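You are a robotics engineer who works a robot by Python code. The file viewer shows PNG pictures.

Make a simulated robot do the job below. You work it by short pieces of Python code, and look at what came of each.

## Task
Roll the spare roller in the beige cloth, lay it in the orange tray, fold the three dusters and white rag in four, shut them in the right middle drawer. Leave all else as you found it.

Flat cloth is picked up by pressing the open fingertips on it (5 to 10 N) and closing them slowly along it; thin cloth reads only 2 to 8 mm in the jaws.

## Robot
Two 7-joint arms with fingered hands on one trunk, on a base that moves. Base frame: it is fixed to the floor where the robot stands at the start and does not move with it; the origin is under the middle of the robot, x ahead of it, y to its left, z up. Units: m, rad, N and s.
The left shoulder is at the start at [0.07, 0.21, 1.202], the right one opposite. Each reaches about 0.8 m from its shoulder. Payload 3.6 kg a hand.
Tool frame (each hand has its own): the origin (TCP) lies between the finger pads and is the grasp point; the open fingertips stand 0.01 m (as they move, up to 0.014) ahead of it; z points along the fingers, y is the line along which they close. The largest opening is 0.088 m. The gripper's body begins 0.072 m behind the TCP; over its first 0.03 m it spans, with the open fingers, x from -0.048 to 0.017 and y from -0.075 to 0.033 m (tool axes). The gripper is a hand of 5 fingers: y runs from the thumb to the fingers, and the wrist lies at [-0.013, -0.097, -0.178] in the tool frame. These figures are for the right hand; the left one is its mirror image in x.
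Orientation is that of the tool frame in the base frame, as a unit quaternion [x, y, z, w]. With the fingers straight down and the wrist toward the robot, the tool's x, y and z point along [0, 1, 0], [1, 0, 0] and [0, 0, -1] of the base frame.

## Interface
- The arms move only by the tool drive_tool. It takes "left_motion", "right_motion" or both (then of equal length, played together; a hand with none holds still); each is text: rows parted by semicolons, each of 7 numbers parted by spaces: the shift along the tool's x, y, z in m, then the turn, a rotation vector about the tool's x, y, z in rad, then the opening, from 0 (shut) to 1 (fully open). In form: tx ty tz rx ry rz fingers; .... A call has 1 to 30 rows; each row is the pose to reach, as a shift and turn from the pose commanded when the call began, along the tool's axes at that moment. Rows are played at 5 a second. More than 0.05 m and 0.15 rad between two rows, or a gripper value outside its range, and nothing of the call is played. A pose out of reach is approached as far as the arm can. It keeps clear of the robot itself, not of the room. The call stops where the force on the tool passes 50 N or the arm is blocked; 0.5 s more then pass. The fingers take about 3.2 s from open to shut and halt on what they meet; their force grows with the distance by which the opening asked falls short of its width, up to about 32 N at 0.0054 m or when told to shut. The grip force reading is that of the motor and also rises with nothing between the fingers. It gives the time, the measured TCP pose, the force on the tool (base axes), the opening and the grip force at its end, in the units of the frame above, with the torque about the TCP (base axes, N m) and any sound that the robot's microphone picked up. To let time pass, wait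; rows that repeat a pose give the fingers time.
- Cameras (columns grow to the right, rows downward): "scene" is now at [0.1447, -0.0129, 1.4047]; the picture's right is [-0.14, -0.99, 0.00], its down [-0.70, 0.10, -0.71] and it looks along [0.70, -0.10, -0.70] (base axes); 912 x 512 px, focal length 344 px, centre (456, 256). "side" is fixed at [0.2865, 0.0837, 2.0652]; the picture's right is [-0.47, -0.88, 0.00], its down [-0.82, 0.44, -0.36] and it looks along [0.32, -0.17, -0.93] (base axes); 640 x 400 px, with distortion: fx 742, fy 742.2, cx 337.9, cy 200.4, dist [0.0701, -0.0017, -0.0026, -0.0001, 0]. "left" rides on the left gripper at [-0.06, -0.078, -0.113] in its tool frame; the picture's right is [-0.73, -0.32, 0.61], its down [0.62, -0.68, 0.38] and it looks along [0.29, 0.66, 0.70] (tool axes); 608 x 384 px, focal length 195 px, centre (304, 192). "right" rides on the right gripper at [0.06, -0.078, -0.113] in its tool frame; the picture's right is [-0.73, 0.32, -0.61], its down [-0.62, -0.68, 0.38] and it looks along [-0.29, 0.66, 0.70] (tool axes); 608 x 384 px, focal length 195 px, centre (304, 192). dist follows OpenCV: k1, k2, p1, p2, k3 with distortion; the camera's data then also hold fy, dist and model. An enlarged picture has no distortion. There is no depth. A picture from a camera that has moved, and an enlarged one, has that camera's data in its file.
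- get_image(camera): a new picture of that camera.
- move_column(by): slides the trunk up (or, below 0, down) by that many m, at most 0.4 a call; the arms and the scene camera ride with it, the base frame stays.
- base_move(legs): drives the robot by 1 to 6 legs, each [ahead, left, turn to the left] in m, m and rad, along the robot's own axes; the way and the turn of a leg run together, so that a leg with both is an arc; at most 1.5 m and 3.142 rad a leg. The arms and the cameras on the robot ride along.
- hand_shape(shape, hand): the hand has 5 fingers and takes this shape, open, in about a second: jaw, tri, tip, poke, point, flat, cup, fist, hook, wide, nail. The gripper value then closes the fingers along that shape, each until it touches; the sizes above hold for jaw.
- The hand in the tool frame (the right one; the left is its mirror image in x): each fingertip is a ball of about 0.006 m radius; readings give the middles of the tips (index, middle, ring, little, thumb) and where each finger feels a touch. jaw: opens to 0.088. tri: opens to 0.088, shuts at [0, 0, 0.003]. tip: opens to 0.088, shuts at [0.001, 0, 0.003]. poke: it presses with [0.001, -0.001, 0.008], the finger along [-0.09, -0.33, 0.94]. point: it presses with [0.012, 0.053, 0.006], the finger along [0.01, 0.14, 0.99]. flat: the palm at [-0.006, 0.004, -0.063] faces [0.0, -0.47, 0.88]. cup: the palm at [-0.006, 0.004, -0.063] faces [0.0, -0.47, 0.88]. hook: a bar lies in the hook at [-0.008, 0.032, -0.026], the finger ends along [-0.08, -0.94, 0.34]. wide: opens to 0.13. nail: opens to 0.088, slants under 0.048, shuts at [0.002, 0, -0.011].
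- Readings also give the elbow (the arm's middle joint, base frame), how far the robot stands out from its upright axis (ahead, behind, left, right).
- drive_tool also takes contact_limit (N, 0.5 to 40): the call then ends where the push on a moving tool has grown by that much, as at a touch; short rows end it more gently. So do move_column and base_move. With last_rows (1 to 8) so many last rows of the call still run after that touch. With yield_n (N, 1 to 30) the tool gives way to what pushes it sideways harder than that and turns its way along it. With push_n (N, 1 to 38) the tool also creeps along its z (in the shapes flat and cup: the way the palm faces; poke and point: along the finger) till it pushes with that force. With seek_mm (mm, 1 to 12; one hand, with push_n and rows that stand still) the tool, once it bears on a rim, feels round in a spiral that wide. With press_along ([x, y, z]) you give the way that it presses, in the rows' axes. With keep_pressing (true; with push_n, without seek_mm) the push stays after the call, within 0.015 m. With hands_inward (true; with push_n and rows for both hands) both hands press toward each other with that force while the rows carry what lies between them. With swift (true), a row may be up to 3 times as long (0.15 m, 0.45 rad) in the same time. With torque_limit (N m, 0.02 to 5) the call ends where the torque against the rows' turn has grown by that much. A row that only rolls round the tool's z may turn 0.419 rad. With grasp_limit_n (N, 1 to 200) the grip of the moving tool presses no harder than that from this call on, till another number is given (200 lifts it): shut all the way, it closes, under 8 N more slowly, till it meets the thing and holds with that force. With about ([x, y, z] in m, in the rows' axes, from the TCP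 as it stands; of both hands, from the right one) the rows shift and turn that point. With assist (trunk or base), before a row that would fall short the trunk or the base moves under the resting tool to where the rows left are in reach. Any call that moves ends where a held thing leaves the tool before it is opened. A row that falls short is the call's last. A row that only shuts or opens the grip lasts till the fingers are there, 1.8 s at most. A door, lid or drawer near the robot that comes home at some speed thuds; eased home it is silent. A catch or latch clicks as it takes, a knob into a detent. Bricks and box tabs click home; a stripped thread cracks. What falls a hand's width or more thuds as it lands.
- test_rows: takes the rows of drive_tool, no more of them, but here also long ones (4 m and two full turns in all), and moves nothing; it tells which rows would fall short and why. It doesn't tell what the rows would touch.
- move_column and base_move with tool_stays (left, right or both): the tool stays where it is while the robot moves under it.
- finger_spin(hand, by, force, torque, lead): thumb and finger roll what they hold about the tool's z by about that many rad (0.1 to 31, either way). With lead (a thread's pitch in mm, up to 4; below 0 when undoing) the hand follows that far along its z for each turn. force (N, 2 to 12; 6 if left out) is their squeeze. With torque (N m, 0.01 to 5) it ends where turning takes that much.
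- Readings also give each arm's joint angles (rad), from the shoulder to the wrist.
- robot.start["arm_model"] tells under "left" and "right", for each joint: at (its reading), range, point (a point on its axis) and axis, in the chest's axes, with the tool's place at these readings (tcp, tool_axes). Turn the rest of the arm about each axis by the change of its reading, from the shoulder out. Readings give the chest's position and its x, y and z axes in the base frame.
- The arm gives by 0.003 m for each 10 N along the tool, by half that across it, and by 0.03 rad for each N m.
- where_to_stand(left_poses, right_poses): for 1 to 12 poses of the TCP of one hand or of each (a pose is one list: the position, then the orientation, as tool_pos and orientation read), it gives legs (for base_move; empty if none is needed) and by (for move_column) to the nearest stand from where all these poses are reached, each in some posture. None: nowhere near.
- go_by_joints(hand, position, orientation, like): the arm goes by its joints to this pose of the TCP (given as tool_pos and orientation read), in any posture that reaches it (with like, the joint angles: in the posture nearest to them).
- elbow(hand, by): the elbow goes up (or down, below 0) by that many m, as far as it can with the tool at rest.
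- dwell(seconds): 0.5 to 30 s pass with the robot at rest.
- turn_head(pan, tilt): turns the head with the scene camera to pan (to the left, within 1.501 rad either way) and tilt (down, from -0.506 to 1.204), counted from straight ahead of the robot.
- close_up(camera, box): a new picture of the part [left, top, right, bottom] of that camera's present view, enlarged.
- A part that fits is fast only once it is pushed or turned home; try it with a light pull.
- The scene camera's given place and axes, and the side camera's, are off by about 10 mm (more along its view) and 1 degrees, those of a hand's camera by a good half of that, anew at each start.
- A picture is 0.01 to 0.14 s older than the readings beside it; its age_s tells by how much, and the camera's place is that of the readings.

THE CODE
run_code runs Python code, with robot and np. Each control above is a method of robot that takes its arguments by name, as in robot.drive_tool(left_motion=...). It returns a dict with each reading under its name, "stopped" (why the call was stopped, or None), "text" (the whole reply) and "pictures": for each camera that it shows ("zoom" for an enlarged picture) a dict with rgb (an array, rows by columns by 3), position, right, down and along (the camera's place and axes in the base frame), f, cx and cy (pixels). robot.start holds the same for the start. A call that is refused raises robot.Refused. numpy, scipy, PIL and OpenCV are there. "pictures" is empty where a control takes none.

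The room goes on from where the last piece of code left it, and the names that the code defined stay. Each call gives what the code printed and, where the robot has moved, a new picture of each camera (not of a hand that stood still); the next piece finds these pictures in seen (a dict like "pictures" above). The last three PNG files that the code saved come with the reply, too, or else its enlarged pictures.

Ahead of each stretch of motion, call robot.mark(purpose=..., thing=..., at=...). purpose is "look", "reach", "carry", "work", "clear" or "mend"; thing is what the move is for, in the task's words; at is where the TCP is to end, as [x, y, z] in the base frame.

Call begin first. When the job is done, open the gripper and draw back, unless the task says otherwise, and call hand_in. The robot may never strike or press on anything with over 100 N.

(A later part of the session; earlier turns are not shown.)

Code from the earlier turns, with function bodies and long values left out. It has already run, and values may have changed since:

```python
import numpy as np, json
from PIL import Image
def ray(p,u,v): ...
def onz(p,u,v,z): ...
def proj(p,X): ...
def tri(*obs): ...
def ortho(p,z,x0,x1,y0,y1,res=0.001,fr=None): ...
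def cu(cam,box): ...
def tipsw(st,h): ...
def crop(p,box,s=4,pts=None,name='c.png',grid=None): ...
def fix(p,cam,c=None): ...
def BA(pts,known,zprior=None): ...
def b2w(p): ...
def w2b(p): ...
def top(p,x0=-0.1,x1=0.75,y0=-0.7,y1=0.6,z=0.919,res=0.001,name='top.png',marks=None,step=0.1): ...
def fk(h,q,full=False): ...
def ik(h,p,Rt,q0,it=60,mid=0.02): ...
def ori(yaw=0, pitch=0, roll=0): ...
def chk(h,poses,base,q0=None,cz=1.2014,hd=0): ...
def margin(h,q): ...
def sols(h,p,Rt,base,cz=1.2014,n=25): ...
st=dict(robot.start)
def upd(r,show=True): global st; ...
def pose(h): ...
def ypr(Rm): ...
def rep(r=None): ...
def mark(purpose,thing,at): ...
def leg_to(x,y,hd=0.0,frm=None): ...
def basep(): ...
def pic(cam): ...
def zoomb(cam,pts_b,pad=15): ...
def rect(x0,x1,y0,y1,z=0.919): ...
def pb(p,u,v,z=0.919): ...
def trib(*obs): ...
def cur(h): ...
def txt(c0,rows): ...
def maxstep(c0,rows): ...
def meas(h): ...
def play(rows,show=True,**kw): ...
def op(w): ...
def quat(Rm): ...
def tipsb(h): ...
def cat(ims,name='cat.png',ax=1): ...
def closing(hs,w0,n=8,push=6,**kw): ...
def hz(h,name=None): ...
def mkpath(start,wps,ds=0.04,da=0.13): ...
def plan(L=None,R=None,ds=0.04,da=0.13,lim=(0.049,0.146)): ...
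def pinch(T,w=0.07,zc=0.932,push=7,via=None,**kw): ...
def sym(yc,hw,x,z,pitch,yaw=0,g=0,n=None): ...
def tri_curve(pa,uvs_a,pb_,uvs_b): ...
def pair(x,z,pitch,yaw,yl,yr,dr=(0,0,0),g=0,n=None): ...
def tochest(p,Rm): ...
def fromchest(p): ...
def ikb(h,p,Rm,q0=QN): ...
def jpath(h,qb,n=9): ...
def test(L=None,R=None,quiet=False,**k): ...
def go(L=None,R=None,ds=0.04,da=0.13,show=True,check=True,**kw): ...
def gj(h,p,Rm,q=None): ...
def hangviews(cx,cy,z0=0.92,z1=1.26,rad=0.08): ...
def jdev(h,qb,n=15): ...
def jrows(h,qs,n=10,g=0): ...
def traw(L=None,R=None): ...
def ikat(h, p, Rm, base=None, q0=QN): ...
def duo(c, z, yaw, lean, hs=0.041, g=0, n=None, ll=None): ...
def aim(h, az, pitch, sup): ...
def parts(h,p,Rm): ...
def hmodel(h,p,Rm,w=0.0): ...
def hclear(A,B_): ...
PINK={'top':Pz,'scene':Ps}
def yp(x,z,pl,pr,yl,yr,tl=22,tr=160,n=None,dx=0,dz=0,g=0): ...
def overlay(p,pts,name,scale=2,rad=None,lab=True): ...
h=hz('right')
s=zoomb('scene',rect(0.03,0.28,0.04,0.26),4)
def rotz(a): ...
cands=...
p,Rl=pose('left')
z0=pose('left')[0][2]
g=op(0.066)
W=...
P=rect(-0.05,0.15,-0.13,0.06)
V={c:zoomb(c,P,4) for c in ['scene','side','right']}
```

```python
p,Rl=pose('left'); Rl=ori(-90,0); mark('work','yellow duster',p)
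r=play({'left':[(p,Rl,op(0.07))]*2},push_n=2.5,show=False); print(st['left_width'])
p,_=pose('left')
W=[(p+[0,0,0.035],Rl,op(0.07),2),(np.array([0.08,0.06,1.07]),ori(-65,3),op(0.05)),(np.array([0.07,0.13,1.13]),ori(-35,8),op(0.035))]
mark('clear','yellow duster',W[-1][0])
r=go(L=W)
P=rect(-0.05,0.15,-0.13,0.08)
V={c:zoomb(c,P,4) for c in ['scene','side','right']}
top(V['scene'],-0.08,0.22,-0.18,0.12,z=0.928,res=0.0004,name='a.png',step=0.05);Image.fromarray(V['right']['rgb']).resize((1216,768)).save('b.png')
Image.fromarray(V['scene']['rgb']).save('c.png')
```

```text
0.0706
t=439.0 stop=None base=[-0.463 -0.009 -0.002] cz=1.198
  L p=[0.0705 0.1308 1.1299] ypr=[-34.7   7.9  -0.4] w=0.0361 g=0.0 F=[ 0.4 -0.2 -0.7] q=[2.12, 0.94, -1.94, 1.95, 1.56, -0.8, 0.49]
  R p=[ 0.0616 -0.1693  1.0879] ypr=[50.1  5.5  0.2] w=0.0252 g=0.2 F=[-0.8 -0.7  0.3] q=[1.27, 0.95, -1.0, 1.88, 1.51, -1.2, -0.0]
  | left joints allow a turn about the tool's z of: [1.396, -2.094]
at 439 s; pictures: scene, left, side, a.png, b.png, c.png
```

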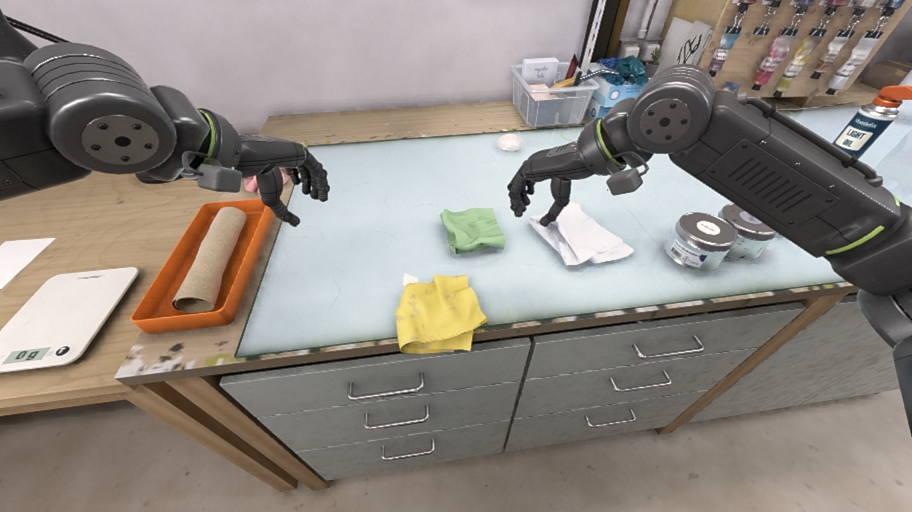

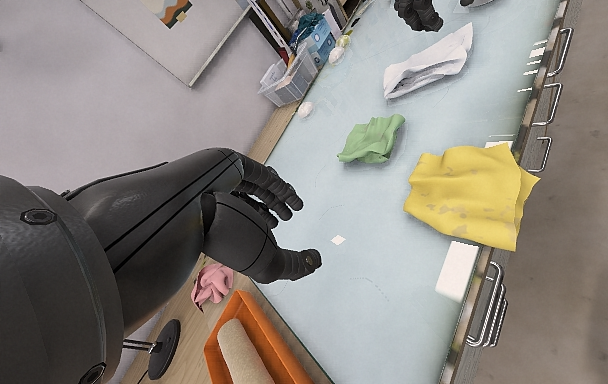

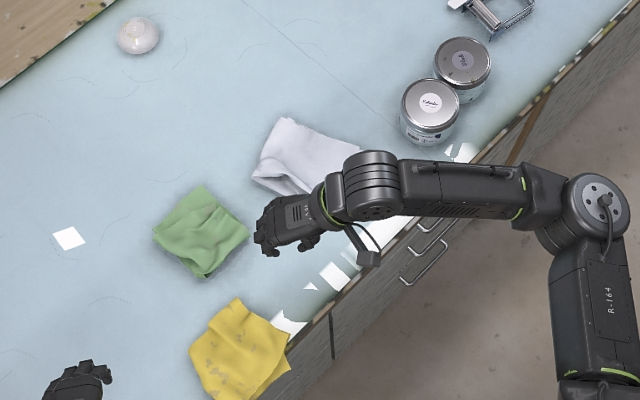

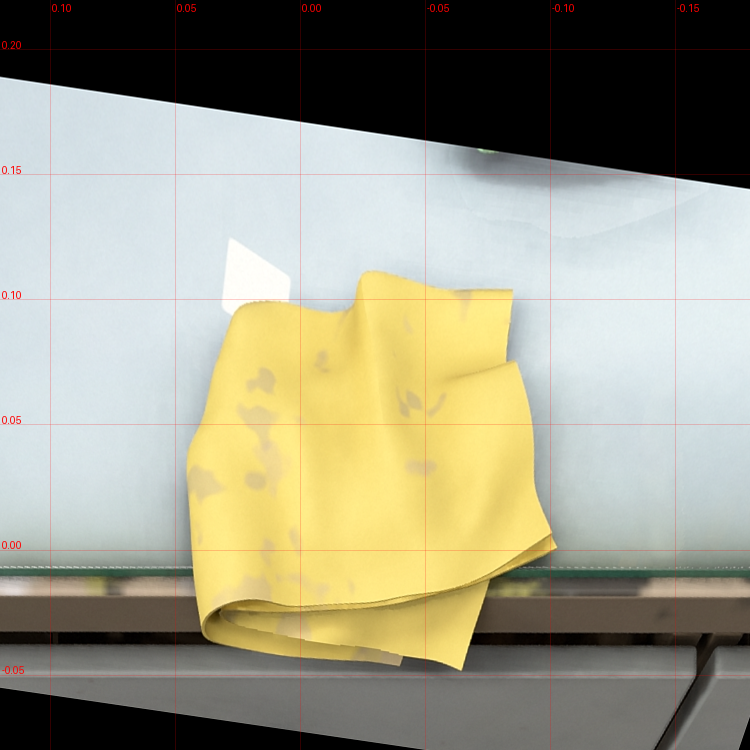

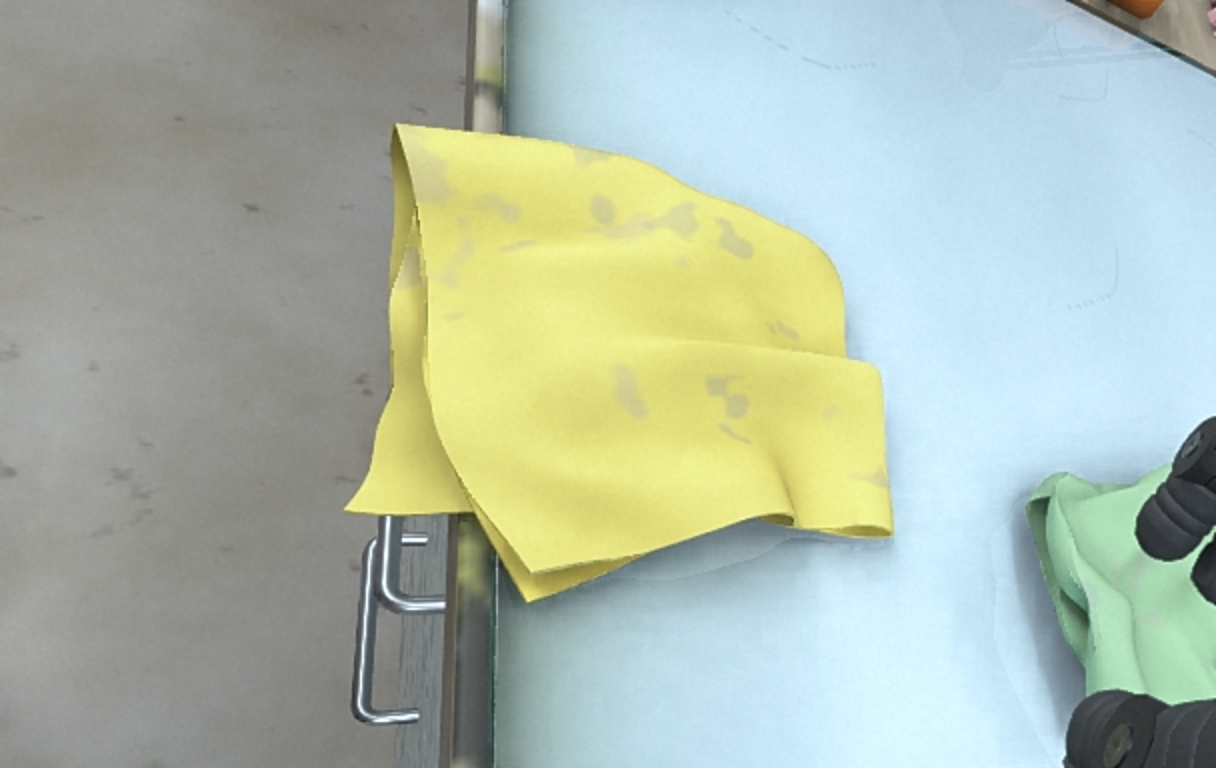

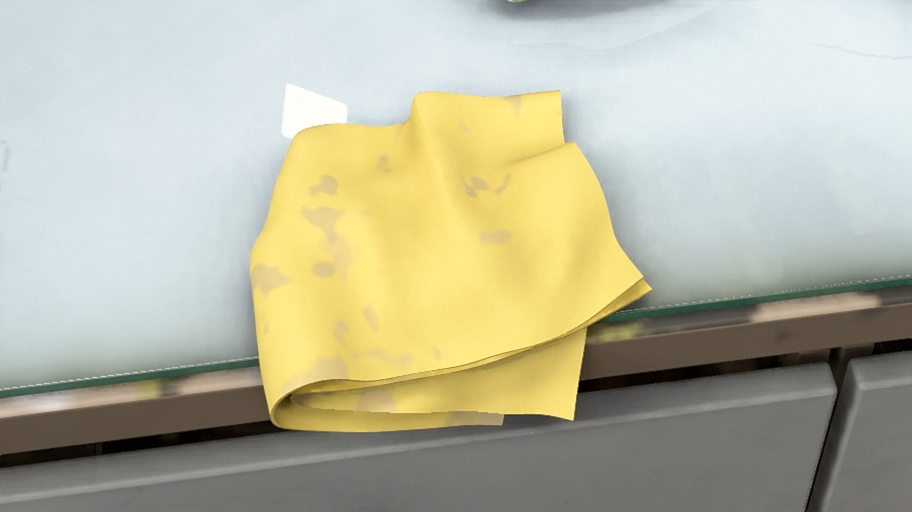

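```python
mark('reach','pink duster',pose('left')[0]+[0.165,0.14,0])
r=robot.base_move(legs=[leg_to(-0.299,0.13)]); upd(r)
P=rect(0.41,0.66,0.27,0.5,0.914)+[(0.53,0.39,0.98)]
V={c:zoomb(c,P,4) for c in ['scene','left','right']}
Image.fromarray(V['scene']['rgb']).save('a.png');Image.fromarray(V['left']['rgb']).resize((1216,768)).save('b.png');Image.fromarray(V['right']['rgb']).resize((1216,768)).save('c.png')
for c in V: print(c,w2b(V[c]['position']).round(3))
```

```text
t=441.1 stop=None base=[-0.298  0.131 -0.002] cz=1.198
  L p=[0.2358 0.2695 1.1283] ypr=[-34.8   7.8  -0.4] w=0.0358 g=0.0 F=[ 0.  -0.9 -0.5] q=[2.12, 0.93, -1.94, 1.95, 1.56, -0.8, 0.49]
  R p=[ 0.2269 -0.0299  1.0869] ypr=[50.1  5.3  0.2] w=0.0252 g=0.1 F=[-0.8  0.   0. ] q=[1.27, 0.95, -1.0, 1.88, 1.51, -1.2, -0.0]
scene [-0.142  0.131  1.393]
left [0.124 0.271 1.228]
right [ 0.132 -0.055  1.186]
at 441 s; pictures: scene, right, left, side, a.png, b.png, c.png
```

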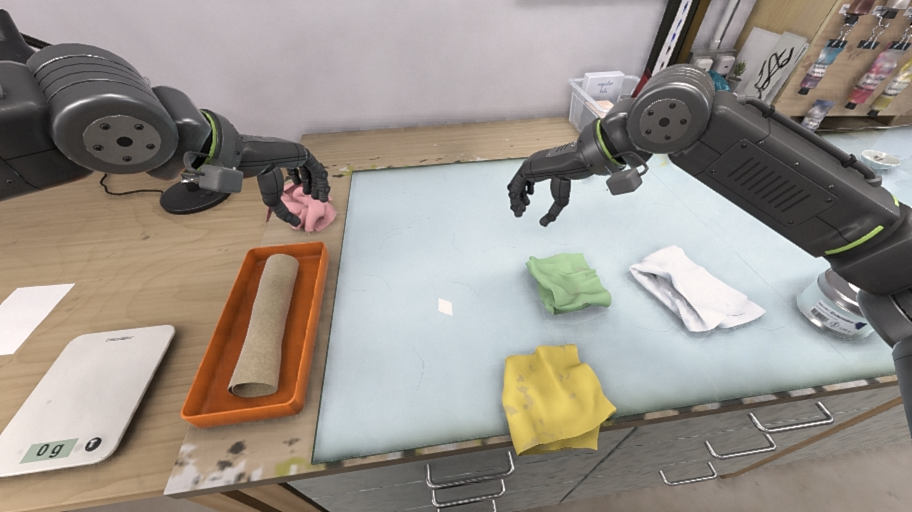

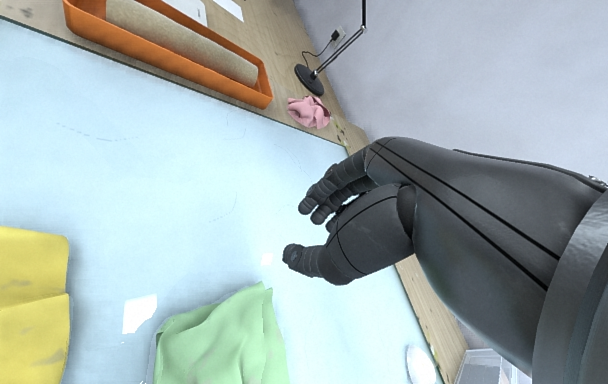

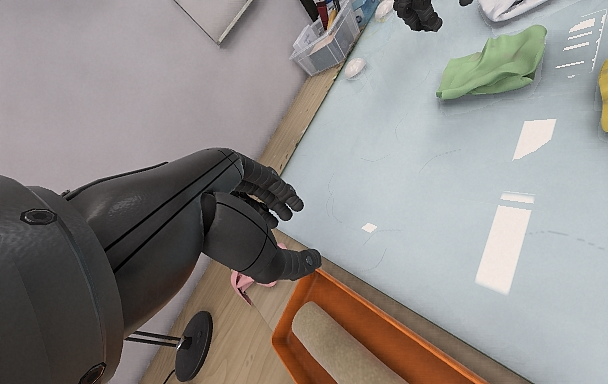

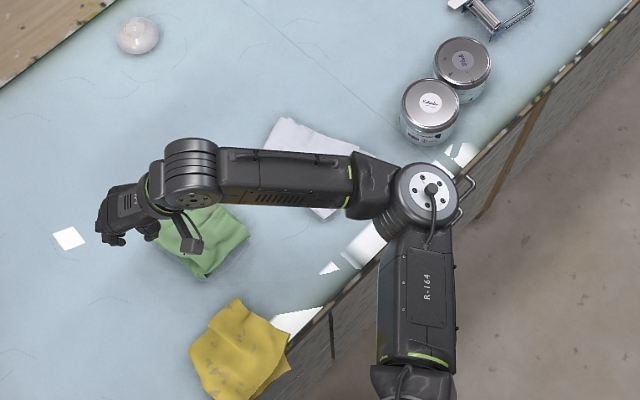

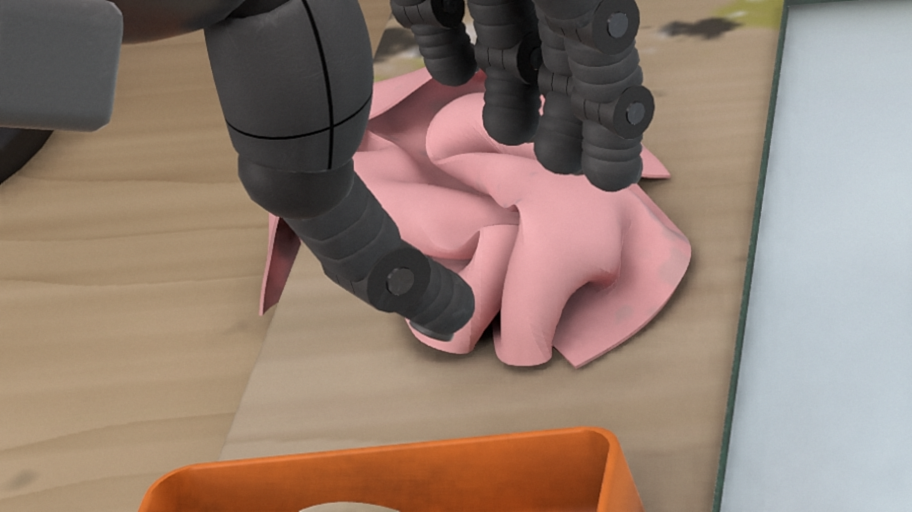

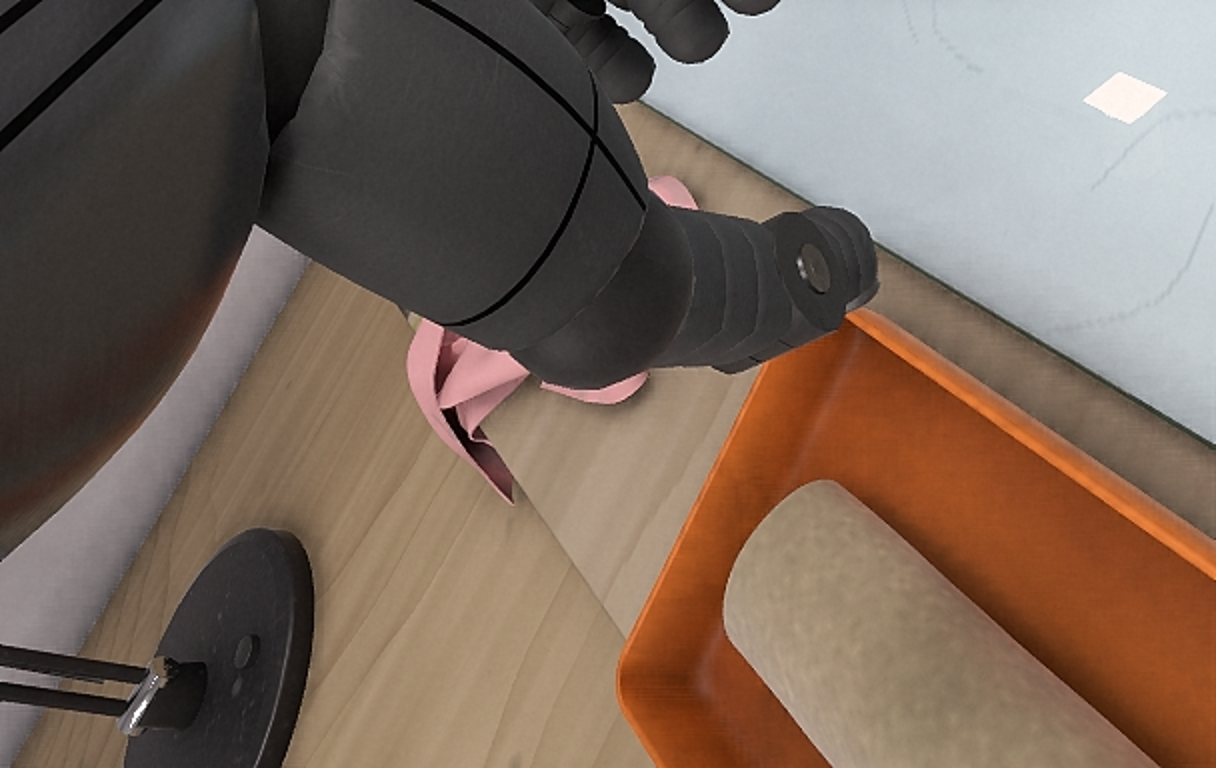

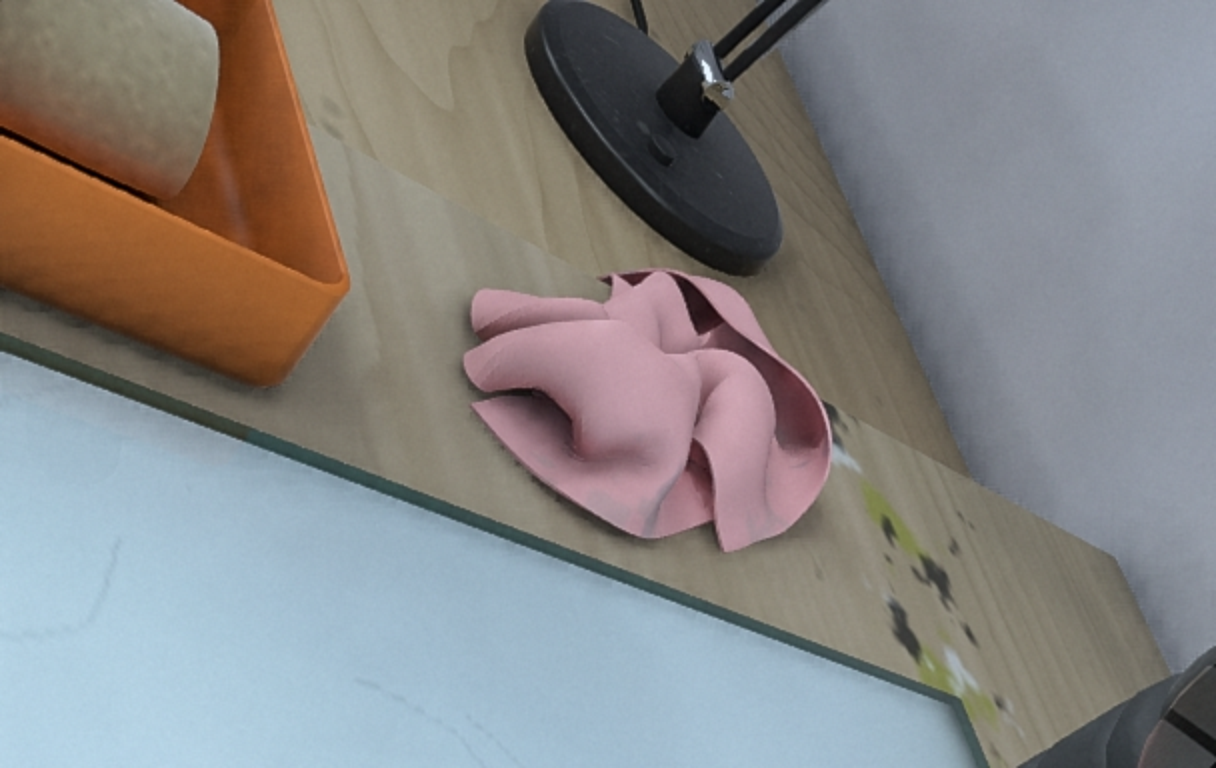

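```python
S,Rr,Ll=V['scene'],V['right'],V['left']
print('A',trib((S,577,366),(Rr,472/2,404/2)))
print('B',trib((S,670,177),(Rr,726/2,551/2)))
print('C',trib((S,261,315),(Rr,598/2,279/2),(Ll,514/2,504/2)))
print('D',trib((Rr,613/2,274/2),(Ll,470/2,440/2)))
print('bend',trib((S,691,250),(Rr,650/2,538/2)))
print(tri_curve(S,[(600,357),(630,338),(660,310),(680,283)],Rr,np.array([(472,404),(505,445),(545,480),(590,510),(625,530),(650,538)])/2).round(4))
Image.fromarray(PINK['scene']['rgb']).save('a.png'); print(w2b(PINK['scene']['position']))
```

```text
A (array([0.4474, 0.3456, 0.9156]), [0.0005, 0.0005])
B (array([0.5596, 0.3262, 0.9141]), [0.0009, 0.0009])
C (array([0.5532, 0.4883, 0.8828]), [0.0107, 0.0212, 0.0105])
D (array([0.5565, 0.4683, 0.9113]), [0.0013, 0.0013])
bend (array([0.5129, 0.3136, 0.9151]), [0.0026, 0.0026])
[[0.445  0.3362 0.92   0.    ]
 [0.4563 0.3279 0.9181 0.    ]
 [0.4707 0.3192 0.9181 0.    ]
 [0.4842 0.3134 0.9189 0.    ]]
[-0.1427  0.1105  1.3962]
at 441 s; pictures: a.png
```

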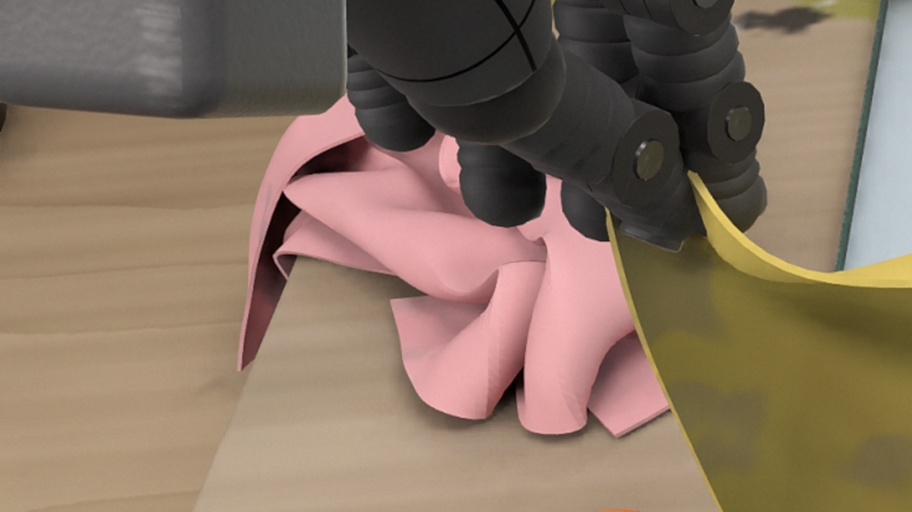

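```python
W=[(np.array([0.33,0.36,1.09]),ori(-20,15),op(0.032)),(np.array([0.41,0.415,1.01]),ori(-5,22),op(0.03))]
mark('reach','pink duster',W[-1][0])
r=go(L=W)
P=rect(0.43,0.62,0.3,0.48,0.914)+[(0.53,0.39,0.96)]
V0=V
V={c:zoomb(c,P,4) for c in ['scene','left']}; V['right']=V0['right']
Image.fromarray(V['scene']['rgb']).save('a.png');Image.fromarray(V['left']['rgb']).resize((1216,768)).save('b.png')
for c in V: print(c,w2b(V[c]['position']).round(3))
```

```text
t=443.3 stop=None base=[-0.299  0.13  -0.002] cz=1.198
  L p=[0.4085 0.4145 1.0112] ypr=[-5.1 21.9  0. ] w=0.0308 g=0.0 F=[-0.8 -0.7 -0.6] q=[1.68, 0.86, -1.93, 1.39, 0.83, -0.48, 1.03]
  R p=[ 0.225  -0.0308  1.088 ] ypr=[50.1  5.3  0.1] w=0.0252 g=0.1 F=[-1.1  0.3  0.5] q=[1.27, 0.95, -1.0, 1.88, 1.51, -1.2, -0.0]
  | left joints allow a turn about the tool's z of: [0.175, -1.92]
scene [-0.143  0.13   1.393]
left [0.289 0.362 1.085]
right [ 0.132 -0.055  1.186]
at 443 s; pictures: scene, left, side, a.png, b.png
```

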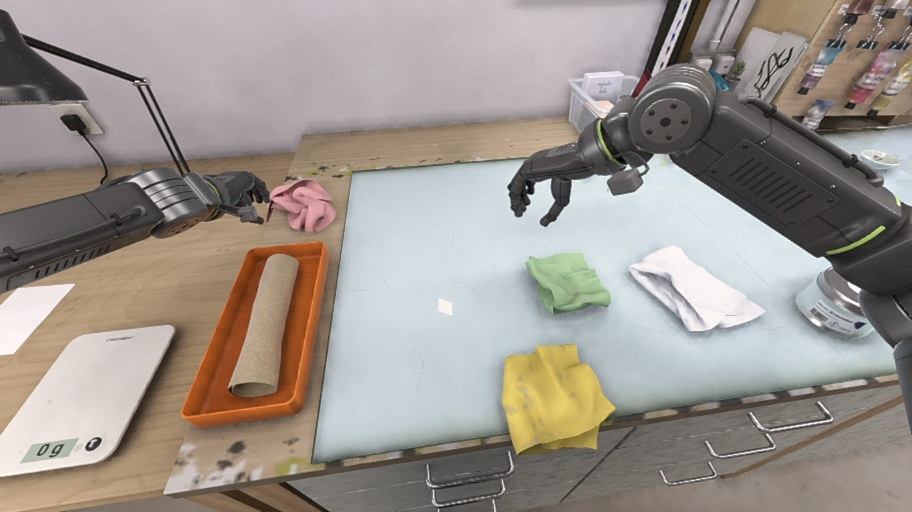

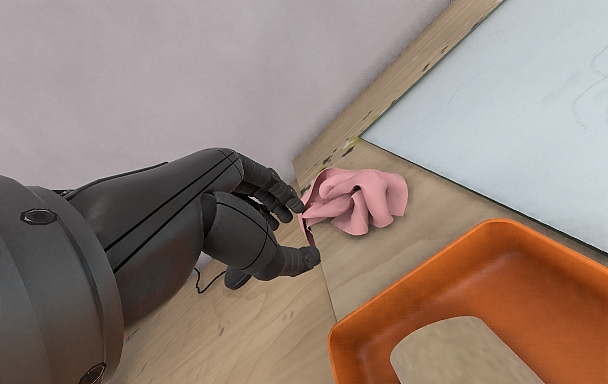

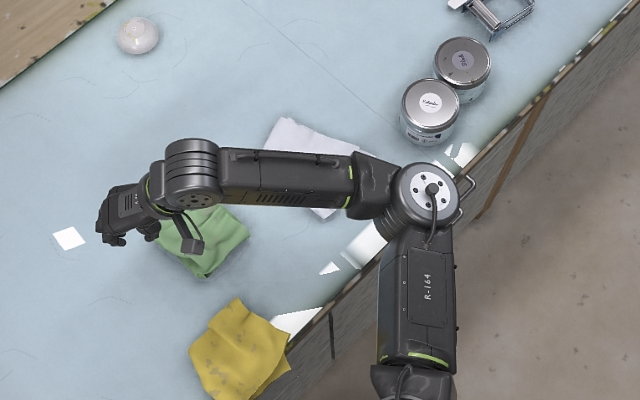

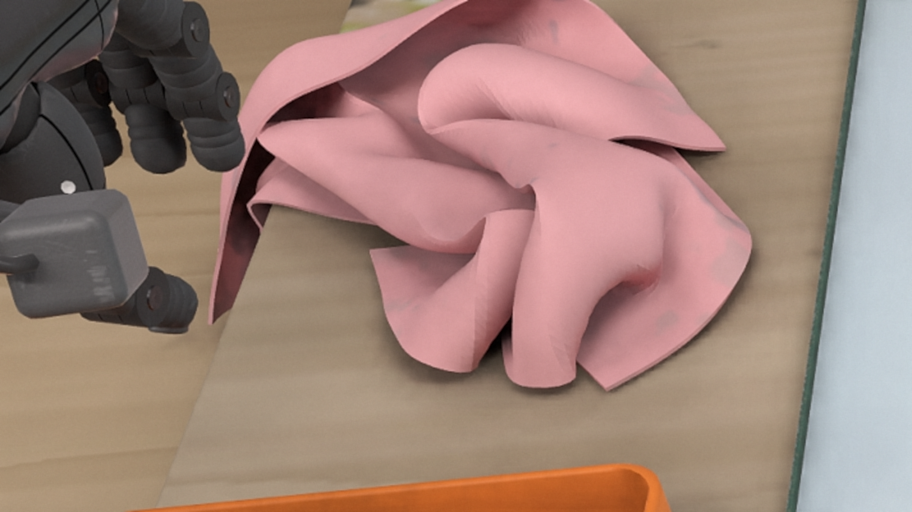

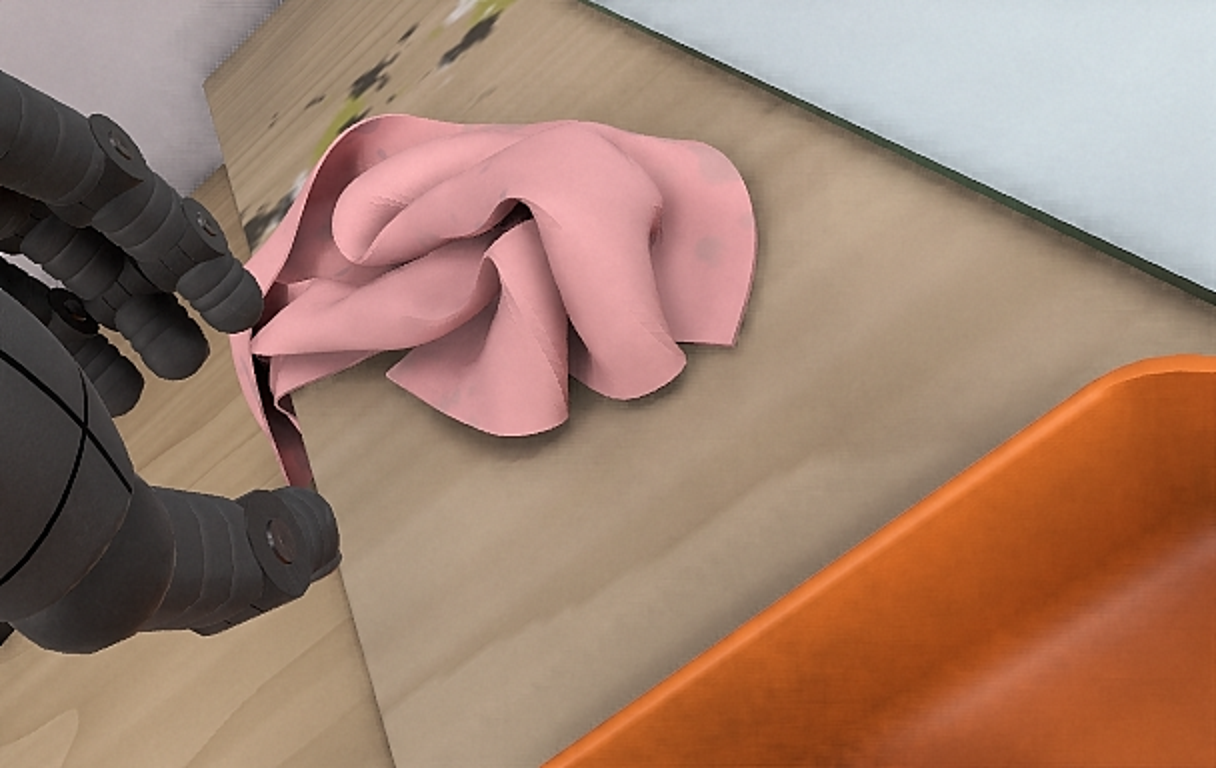

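```python
L2=fix(cu('left',[325,195,405,245]),'left'); S2=zoomb('scene',rect(0.44,0.51,0.33,0.44,0.92),3); R2=zoomb('right',rect(0.44,0.51,0.33,0.44,0.92),3)
Image.fromarray(L2['rgb']).resize((1216,768)).save('a.png'); Image.fromarray(R2['rgb']).resize((1216,768)).save('b.png')
S,Ll,Rr=V['scene'],V['left'],V['right']
print('A',trib((S,608,390),(Ll,735/2,346/2),(Rr,472/2,404/2)))
print('D',trib((S,370,250),(Ll,386/2,375/2)))
e2S=[(370,250),(380,290),(392,330),(410,355),(440,369),(470,372)]
print(tri_curve(Ll,np.array([(430,402),(470,425),(500,435),(535,433),(565,420)])/2,S,e2S).round(4))
print(tri_curve(Ll,np.array([(590,390),(620,400),(655,390),(680,372)])/2,S,[(503,345),(506,372),(520,385),(548,387),(572,382),(577,370)]).round(4))
print('lobe2 tip',trib((Ll,565/2,420/2),(Rr,474/2,330/2)), 'lobe1',trib((Ll,684/2,362/2),(Rr,478/2,388/2)))
print('ridge',trib((S,487,213),(Ll,486/2,256/2)),trib((S,531,184),(Ll,520/2,199/2)))
```

```text
A (array([0.4481, 0.3466, 0.9143]), [0.0009, 0.0005, 0.0011])
D (array([0.5253, 0.4255, 0.9123]), [0.0002, 0.0002])
[[0.4967 0.4153 0.9167 0.    ]
 [0.4772 0.4079 0.9182 0.    ]
 [0.4665 0.402  0.9192 0.    ]
 [0.4467 0.3919 0.9318 0.    ]
 [0.4191 0.3811 0.9565 0.    ]]
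[[0.467  0.3783 0.9118 0.    ]
 [0.4585 0.3741 0.9118 0.    ]
 [0.4376 0.366  0.9293 0.    ]
 [0.4215 0.36   0.9457 0.    ]]
lobe2 tip (array([0.462 , 0.3873, 0.9143]), [0.0001, 0.0001]) lobe1 (array([0.4541, 0.3572, 0.9141]), [0.0007, 0.0007])
ridge (array([0.4885, 0.3749, 0.9474]), [0.0, 0.0]) (array([0.485 , 0.3593, 0.9571]), [0.001, 0.001])
at 443 s; pictures: a.png, b.png
```

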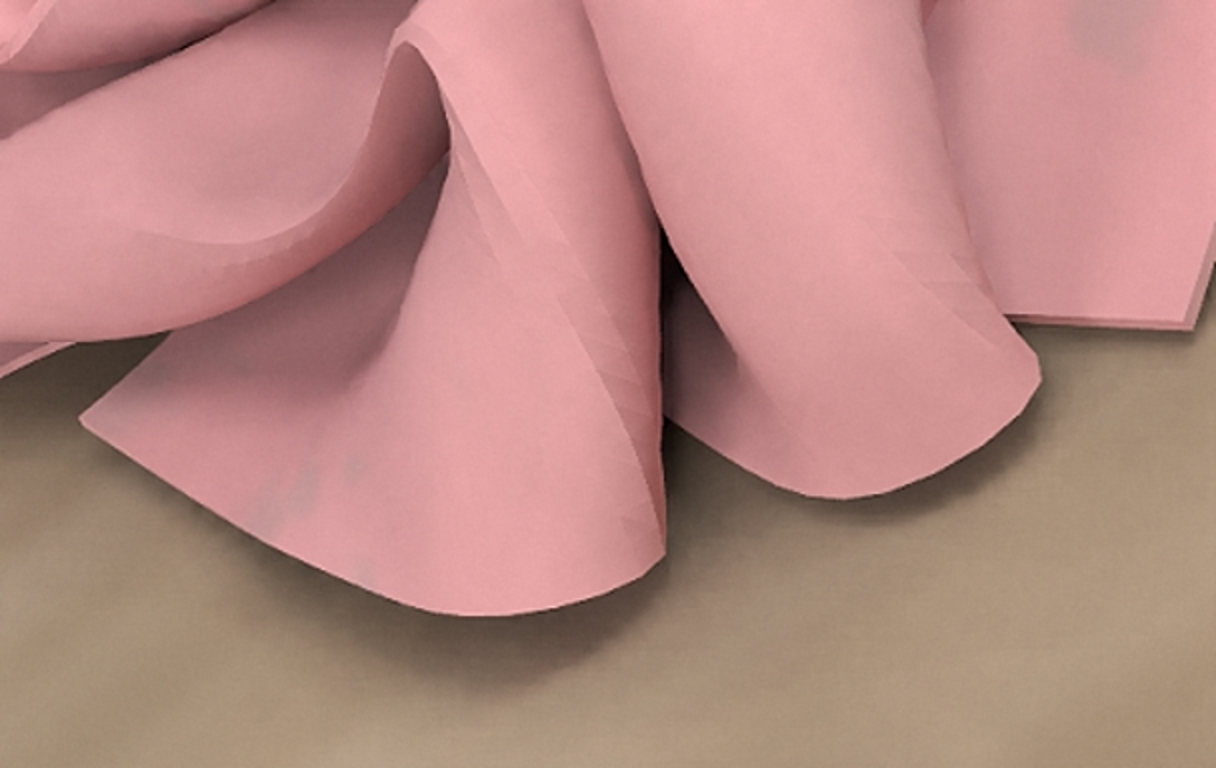

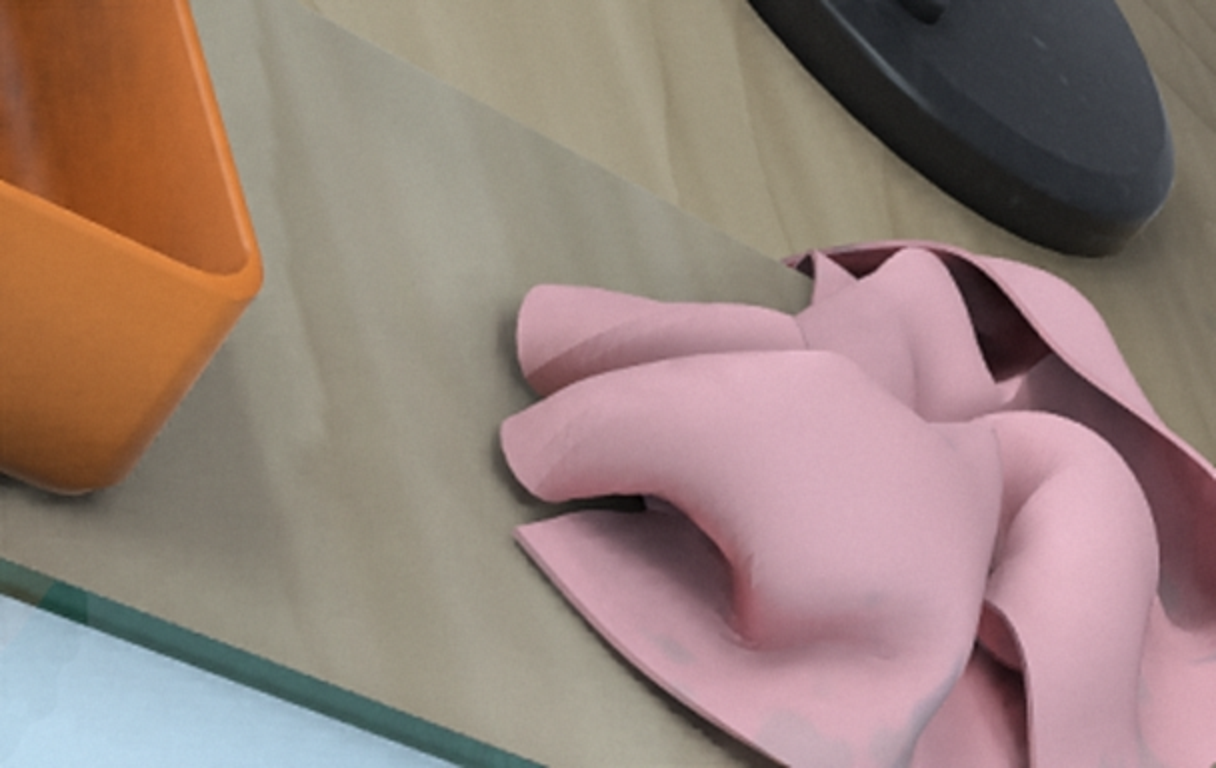

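```python
print('fold tip',trib((L2,290/2,240/2),(S,455,250)))
print('foot',trib((L2,370/2,372/2),(S,447,295)))
print('edge',[pb(L2,u/2,v/2,0.917).round(4) for u,v in [(80,418),(280,552),(400,602),(490,616),(600,594),(665,552)]])
def tipmodel(h,p,Rm,w):
    s=1 if h=='right' else -1; a=w/2+0.006
    T=np.array([[0.005,a,0.003],[-0.009,a,0.003],[-0.023,a,0],[-0.036,a,-0.011],[0,-a-0.0005,0.002]])*[s,1,1]
    return np.array(p)+T@Rm.T
Rg=ori(-22,18); pg=np.array([0.4715,0.3975,0.9295])
T=tipmodel('left',pg,Rg,0.026); print(T.round(4))
overlay(Ll,T,'a.png',2,0.006); overlay(S,T,'b.png',1,0.006)
top(S,0.42,0.62,0.28,0.48,z=0.92,res=0.0003,name='c.png',step=0.02,marks=T)
print(test(L=[(pg+[-0.005,0.002,0.03],Rg,op(0.026)),(pg,Rg,op(0.026))]))
```

```text
fold tip (array([0.5117, 0.3963, 0.9209]), [0.0015, 0.0015])
foot (array([0.4988, 0.3981, 0.9144]), [0.0012, 0.0012])
edge [array([0.5197, 0.4239, 0.917 ]), array([0.4867, 0.4124, 0.917 ]), array([0.4729, 0.4054, 0.917 ]), array([0.4654, 0.3997, 0.917 ]), array([0.4601, 0.3915, 0.917 ]), array([0.4593, 0.3857, 0.917 ])]
[[0.4872 0.3857 0.9325]
 [0.4925 0.3987 0.9325]
 [0.4969 0.4121 0.9354]
 [0.4986 0.4254 0.9458]
 [0.4549 0.4042 0.9216]]
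4 rows: every row is in reach
True
at 443 s; pictures: scene, side, a.png, b.png, c.png
```

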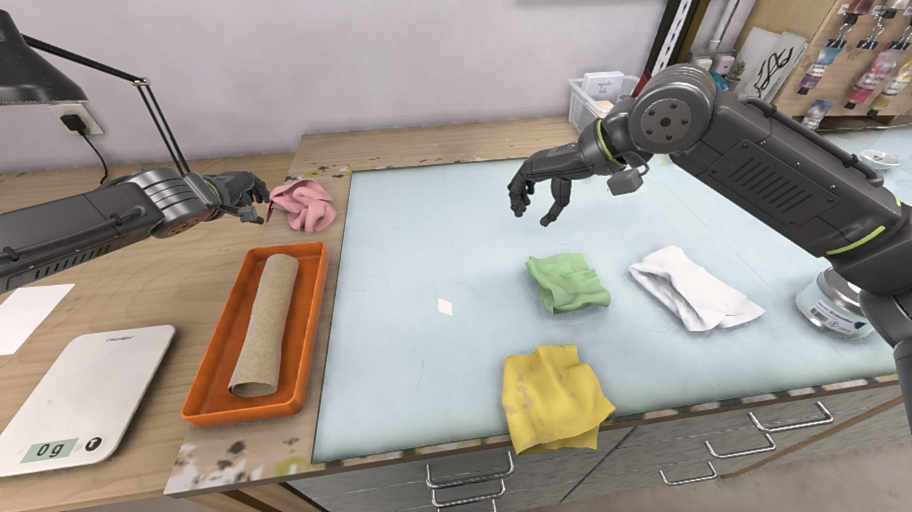

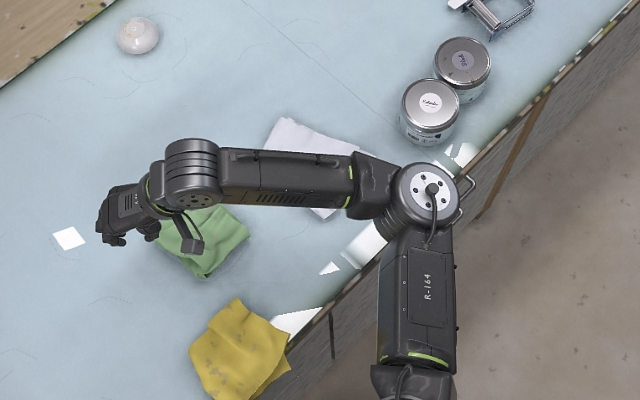

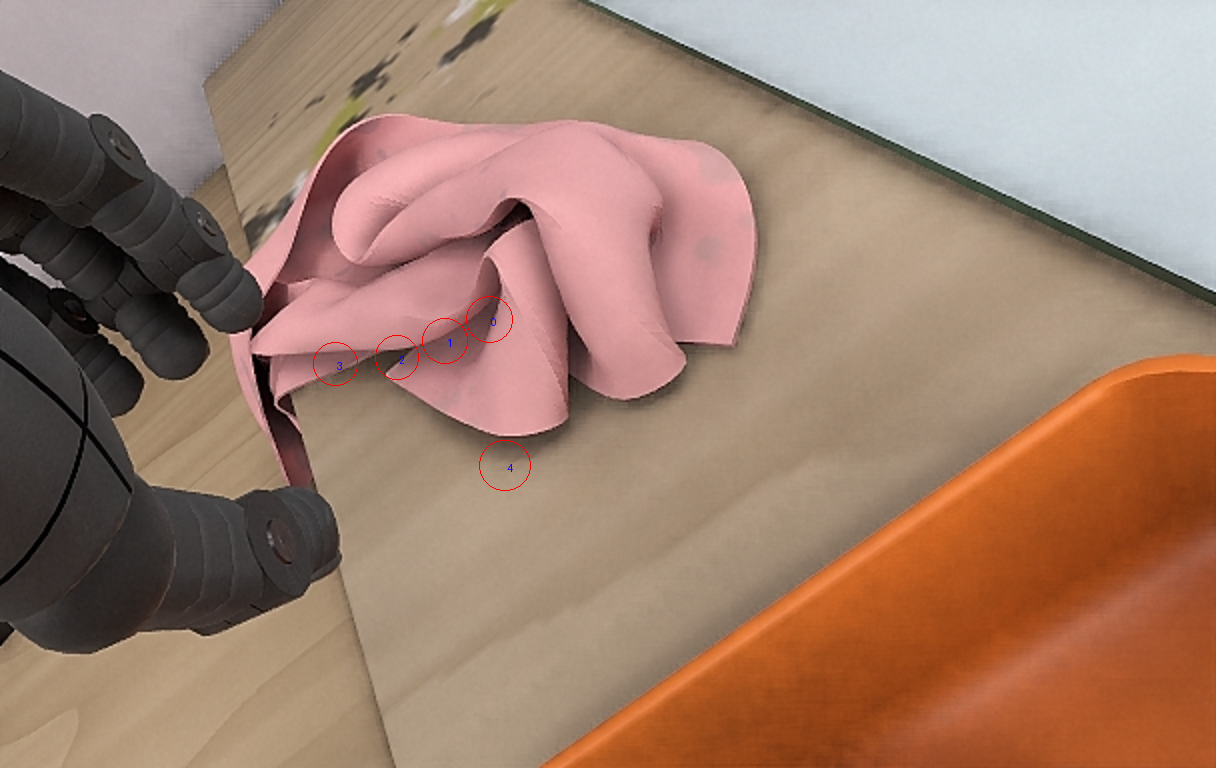

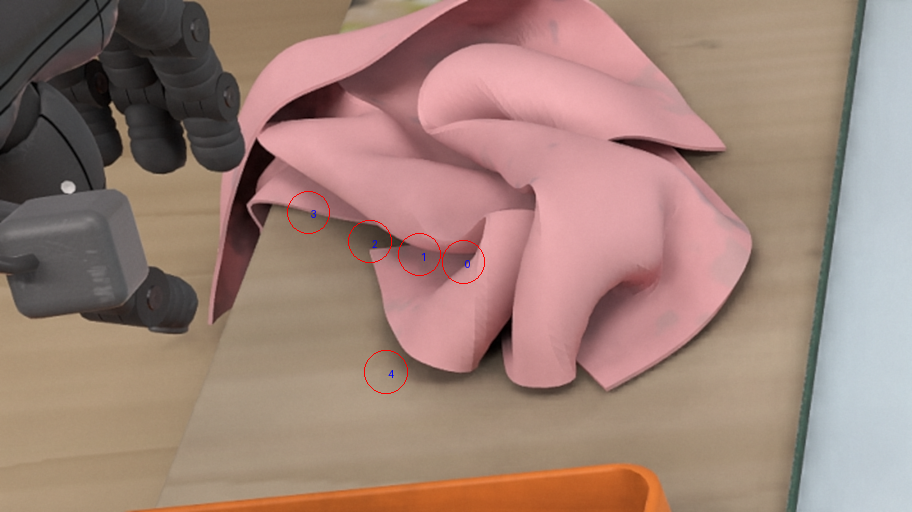

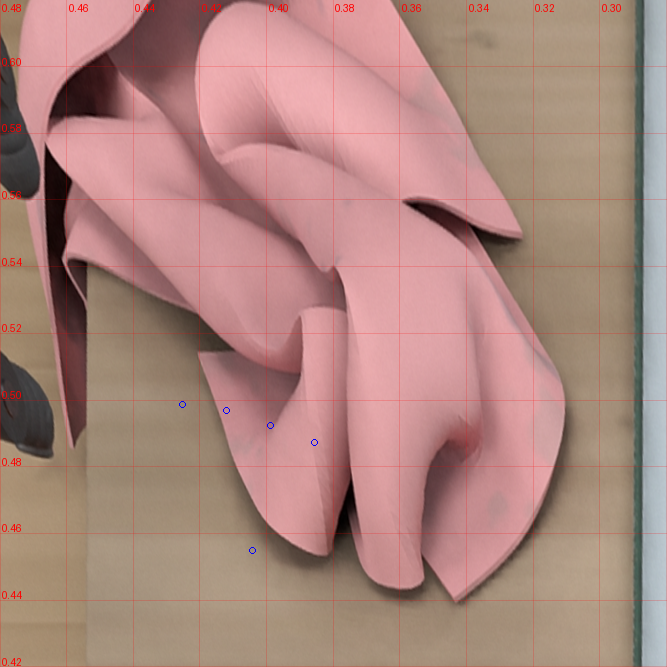

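```python
Rg=ori(-24,16); pg=np.array([0.4735,0.394,0.929]); g=op(0.028)
print(tipmodel('left',pg,Rg,0.028).round(4))
mark('reach','pink duster',pg)
r=go(L=[(pg+[-0.008,0.003,0.032],Rg,g),(pg+[0,0,0.002],Rg,g,3)],show=False)
r=play({'left':[(pg,Rg,g)]*2+[(pg,Rg,0)]*2},push_n=3,grasp_limit_n=14)
h=hz('left'); Image.fromarray(h['rgb']).resize((1216,768)).save('a.png')
s=zoomb('right',P,4); Image.fromarray(s['rgb']).resize((1216,768)).save('b.png'); print(tipsb('left').round(4))
```

```text
[[0.4898 0.3813 0.9316]
 [0.4955 0.3941 0.9316]
 [0.5004 0.4072 0.9345]
 [0.5029 0.4203 0.9451]
 [0.456  0.4018 0.9214]]
7 rows: left hand would fall short: row 7 (row 7: the arm is stretched; short by 0.007 m and 0.0 rad; the last pose is in reach with the trunk moved by -0.05 m; with assist the robot looks for a place from which the rows are in reach)
Traceback (most recent call last):
  File "code221", line 4, in <module>
    r=go(L=[(pg+[-0.008,0.003,0.032],Rg,g),(pg+[0,0,0.002],Rg,g,3)],show=False)
  File "code97", line 9, in go
    if check and not test(L,R,quiet=True,ds=ds,da=da): raise RuntimeError('not in reach; nothing moved')
                                                       ^^^^^^^^^^^^^^^^^^^^^^^^^^^^^^^^^^^^^^^^^^^^^^^^^
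RuntimeError: not in reach; nothing moved
at 443 s; pictures: scene, side
```

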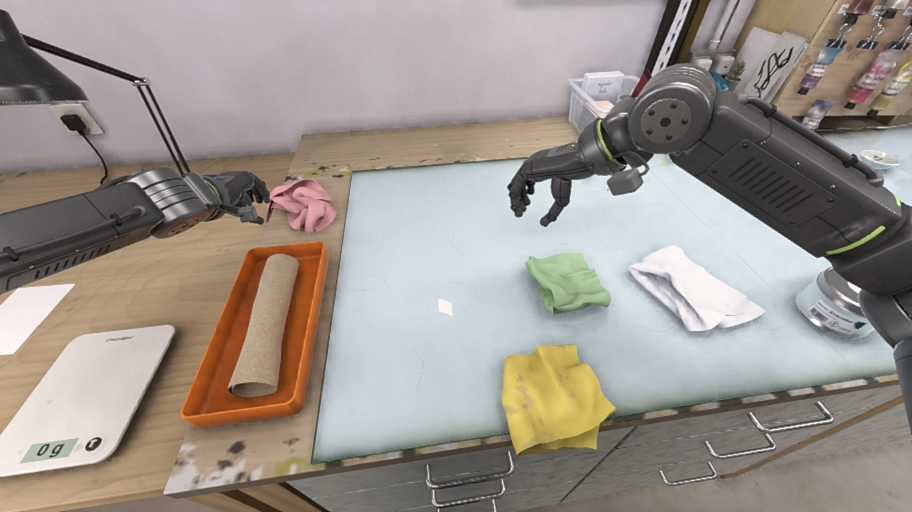

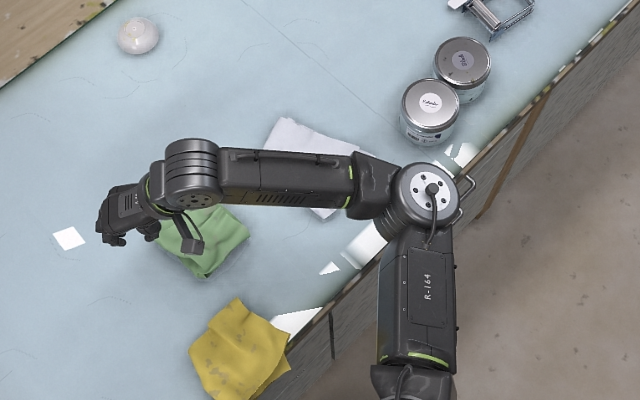

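```python
Rg=ori(-17,22); pg=np.array([0.4725,0.3935,0.9305]); g=op(0.028)
print(tipmodel('left',pg,Rg,0.028).round(4))
M=hmodel('left',pg,Rg,0.028); print([(m.round(3),round(m[2]-r_,3)) for m,r_ in zip(*M) if m[0]-r_<0.38])
assert test(L=[(pg+[-0.008,0.003,0.032],Rg,g),(pg+[0.002,0,-0.004],Rg,g,3)])
mark('reach','pink duster',pg)
r=go(L=[(pg+[-0.008,0.003,0.032],Rg,g),(pg+[0,0,0.002],Rg,g,3)],show=False)
r=play({'left':[(pg,Rg,g)]*2+[(pg,Rg,0)]*2},push_n=3,grasp_limit_n=14)
h=hz('left'); Image.fromarray(h['rgb']).resize((1216,768)).save('a.png')
s=zoomb('right',P,4); Image.fromarray(s['rgb']).resize((1216,768)).save('b.png'); print(tipsb('left').round(4))
```

```text
[[0.4898 0.383  0.9352]
 [0.4939 0.3964 0.9352]
 [0.497  0.4101 0.938 ]
 [0.4968 0.4237 0.9482]
 [0.455  0.3988 0.921 ]]
[(array([0.413, 0.427, 1.017]), np.float64(0.984)), (array([0.375, 0.437, 1.033]), np.float64(0.995)), (array([0.327, 0.452, 1.059]), np.float64(1.012)), (array([0.336, 0.369, 1.01 ]), np.float64(0.989)), (array([0.343, 0.397, 1.026]), np.float64(1.014)), (array([0.315, 0.389, 1.032]), np.float64(1.02))]
5 rows: every row is in reach
t=448.4 stop=None base=[-0.299  0.13  -0.002] cz=1.198
  L p=[0.4748 0.3918 0.9263] ypr=[-16.9  22.2   0.1] w=0.0000 g=14.2 F=[-0.6 -0.3  1.3] q=[1.34, 0.51, -1.61, 0.65, 1.99, -0.3, -0.48]
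  R p=[ 0.225  -0.0311  1.088 ] ypr=[50.1  5.3  0.1] w=0.0252 g=0.1 F=[-0.7  0.1  0.3] q=[1.27, 0.95, -0.99, 1.89, 1.51, -1.2, -0.0]
  | left_mean force: [-0.7, -0.39, 1.18] | right_mean force: [-0.9, -0.13, 0.36] | left joints allow a turn about the tool's z of: [0.0, 0.0]
[[0.4794 0.3855 0.9245]
 [0.475  0.3996 0.9219]
 [0.4811 0.4133 0.9261]
 [0.4815 0.4271 0.9354]
 [0.4733 0.3922 0.9219]]
at 448 s; pictures: scene, left, side, a.png, b.png
```

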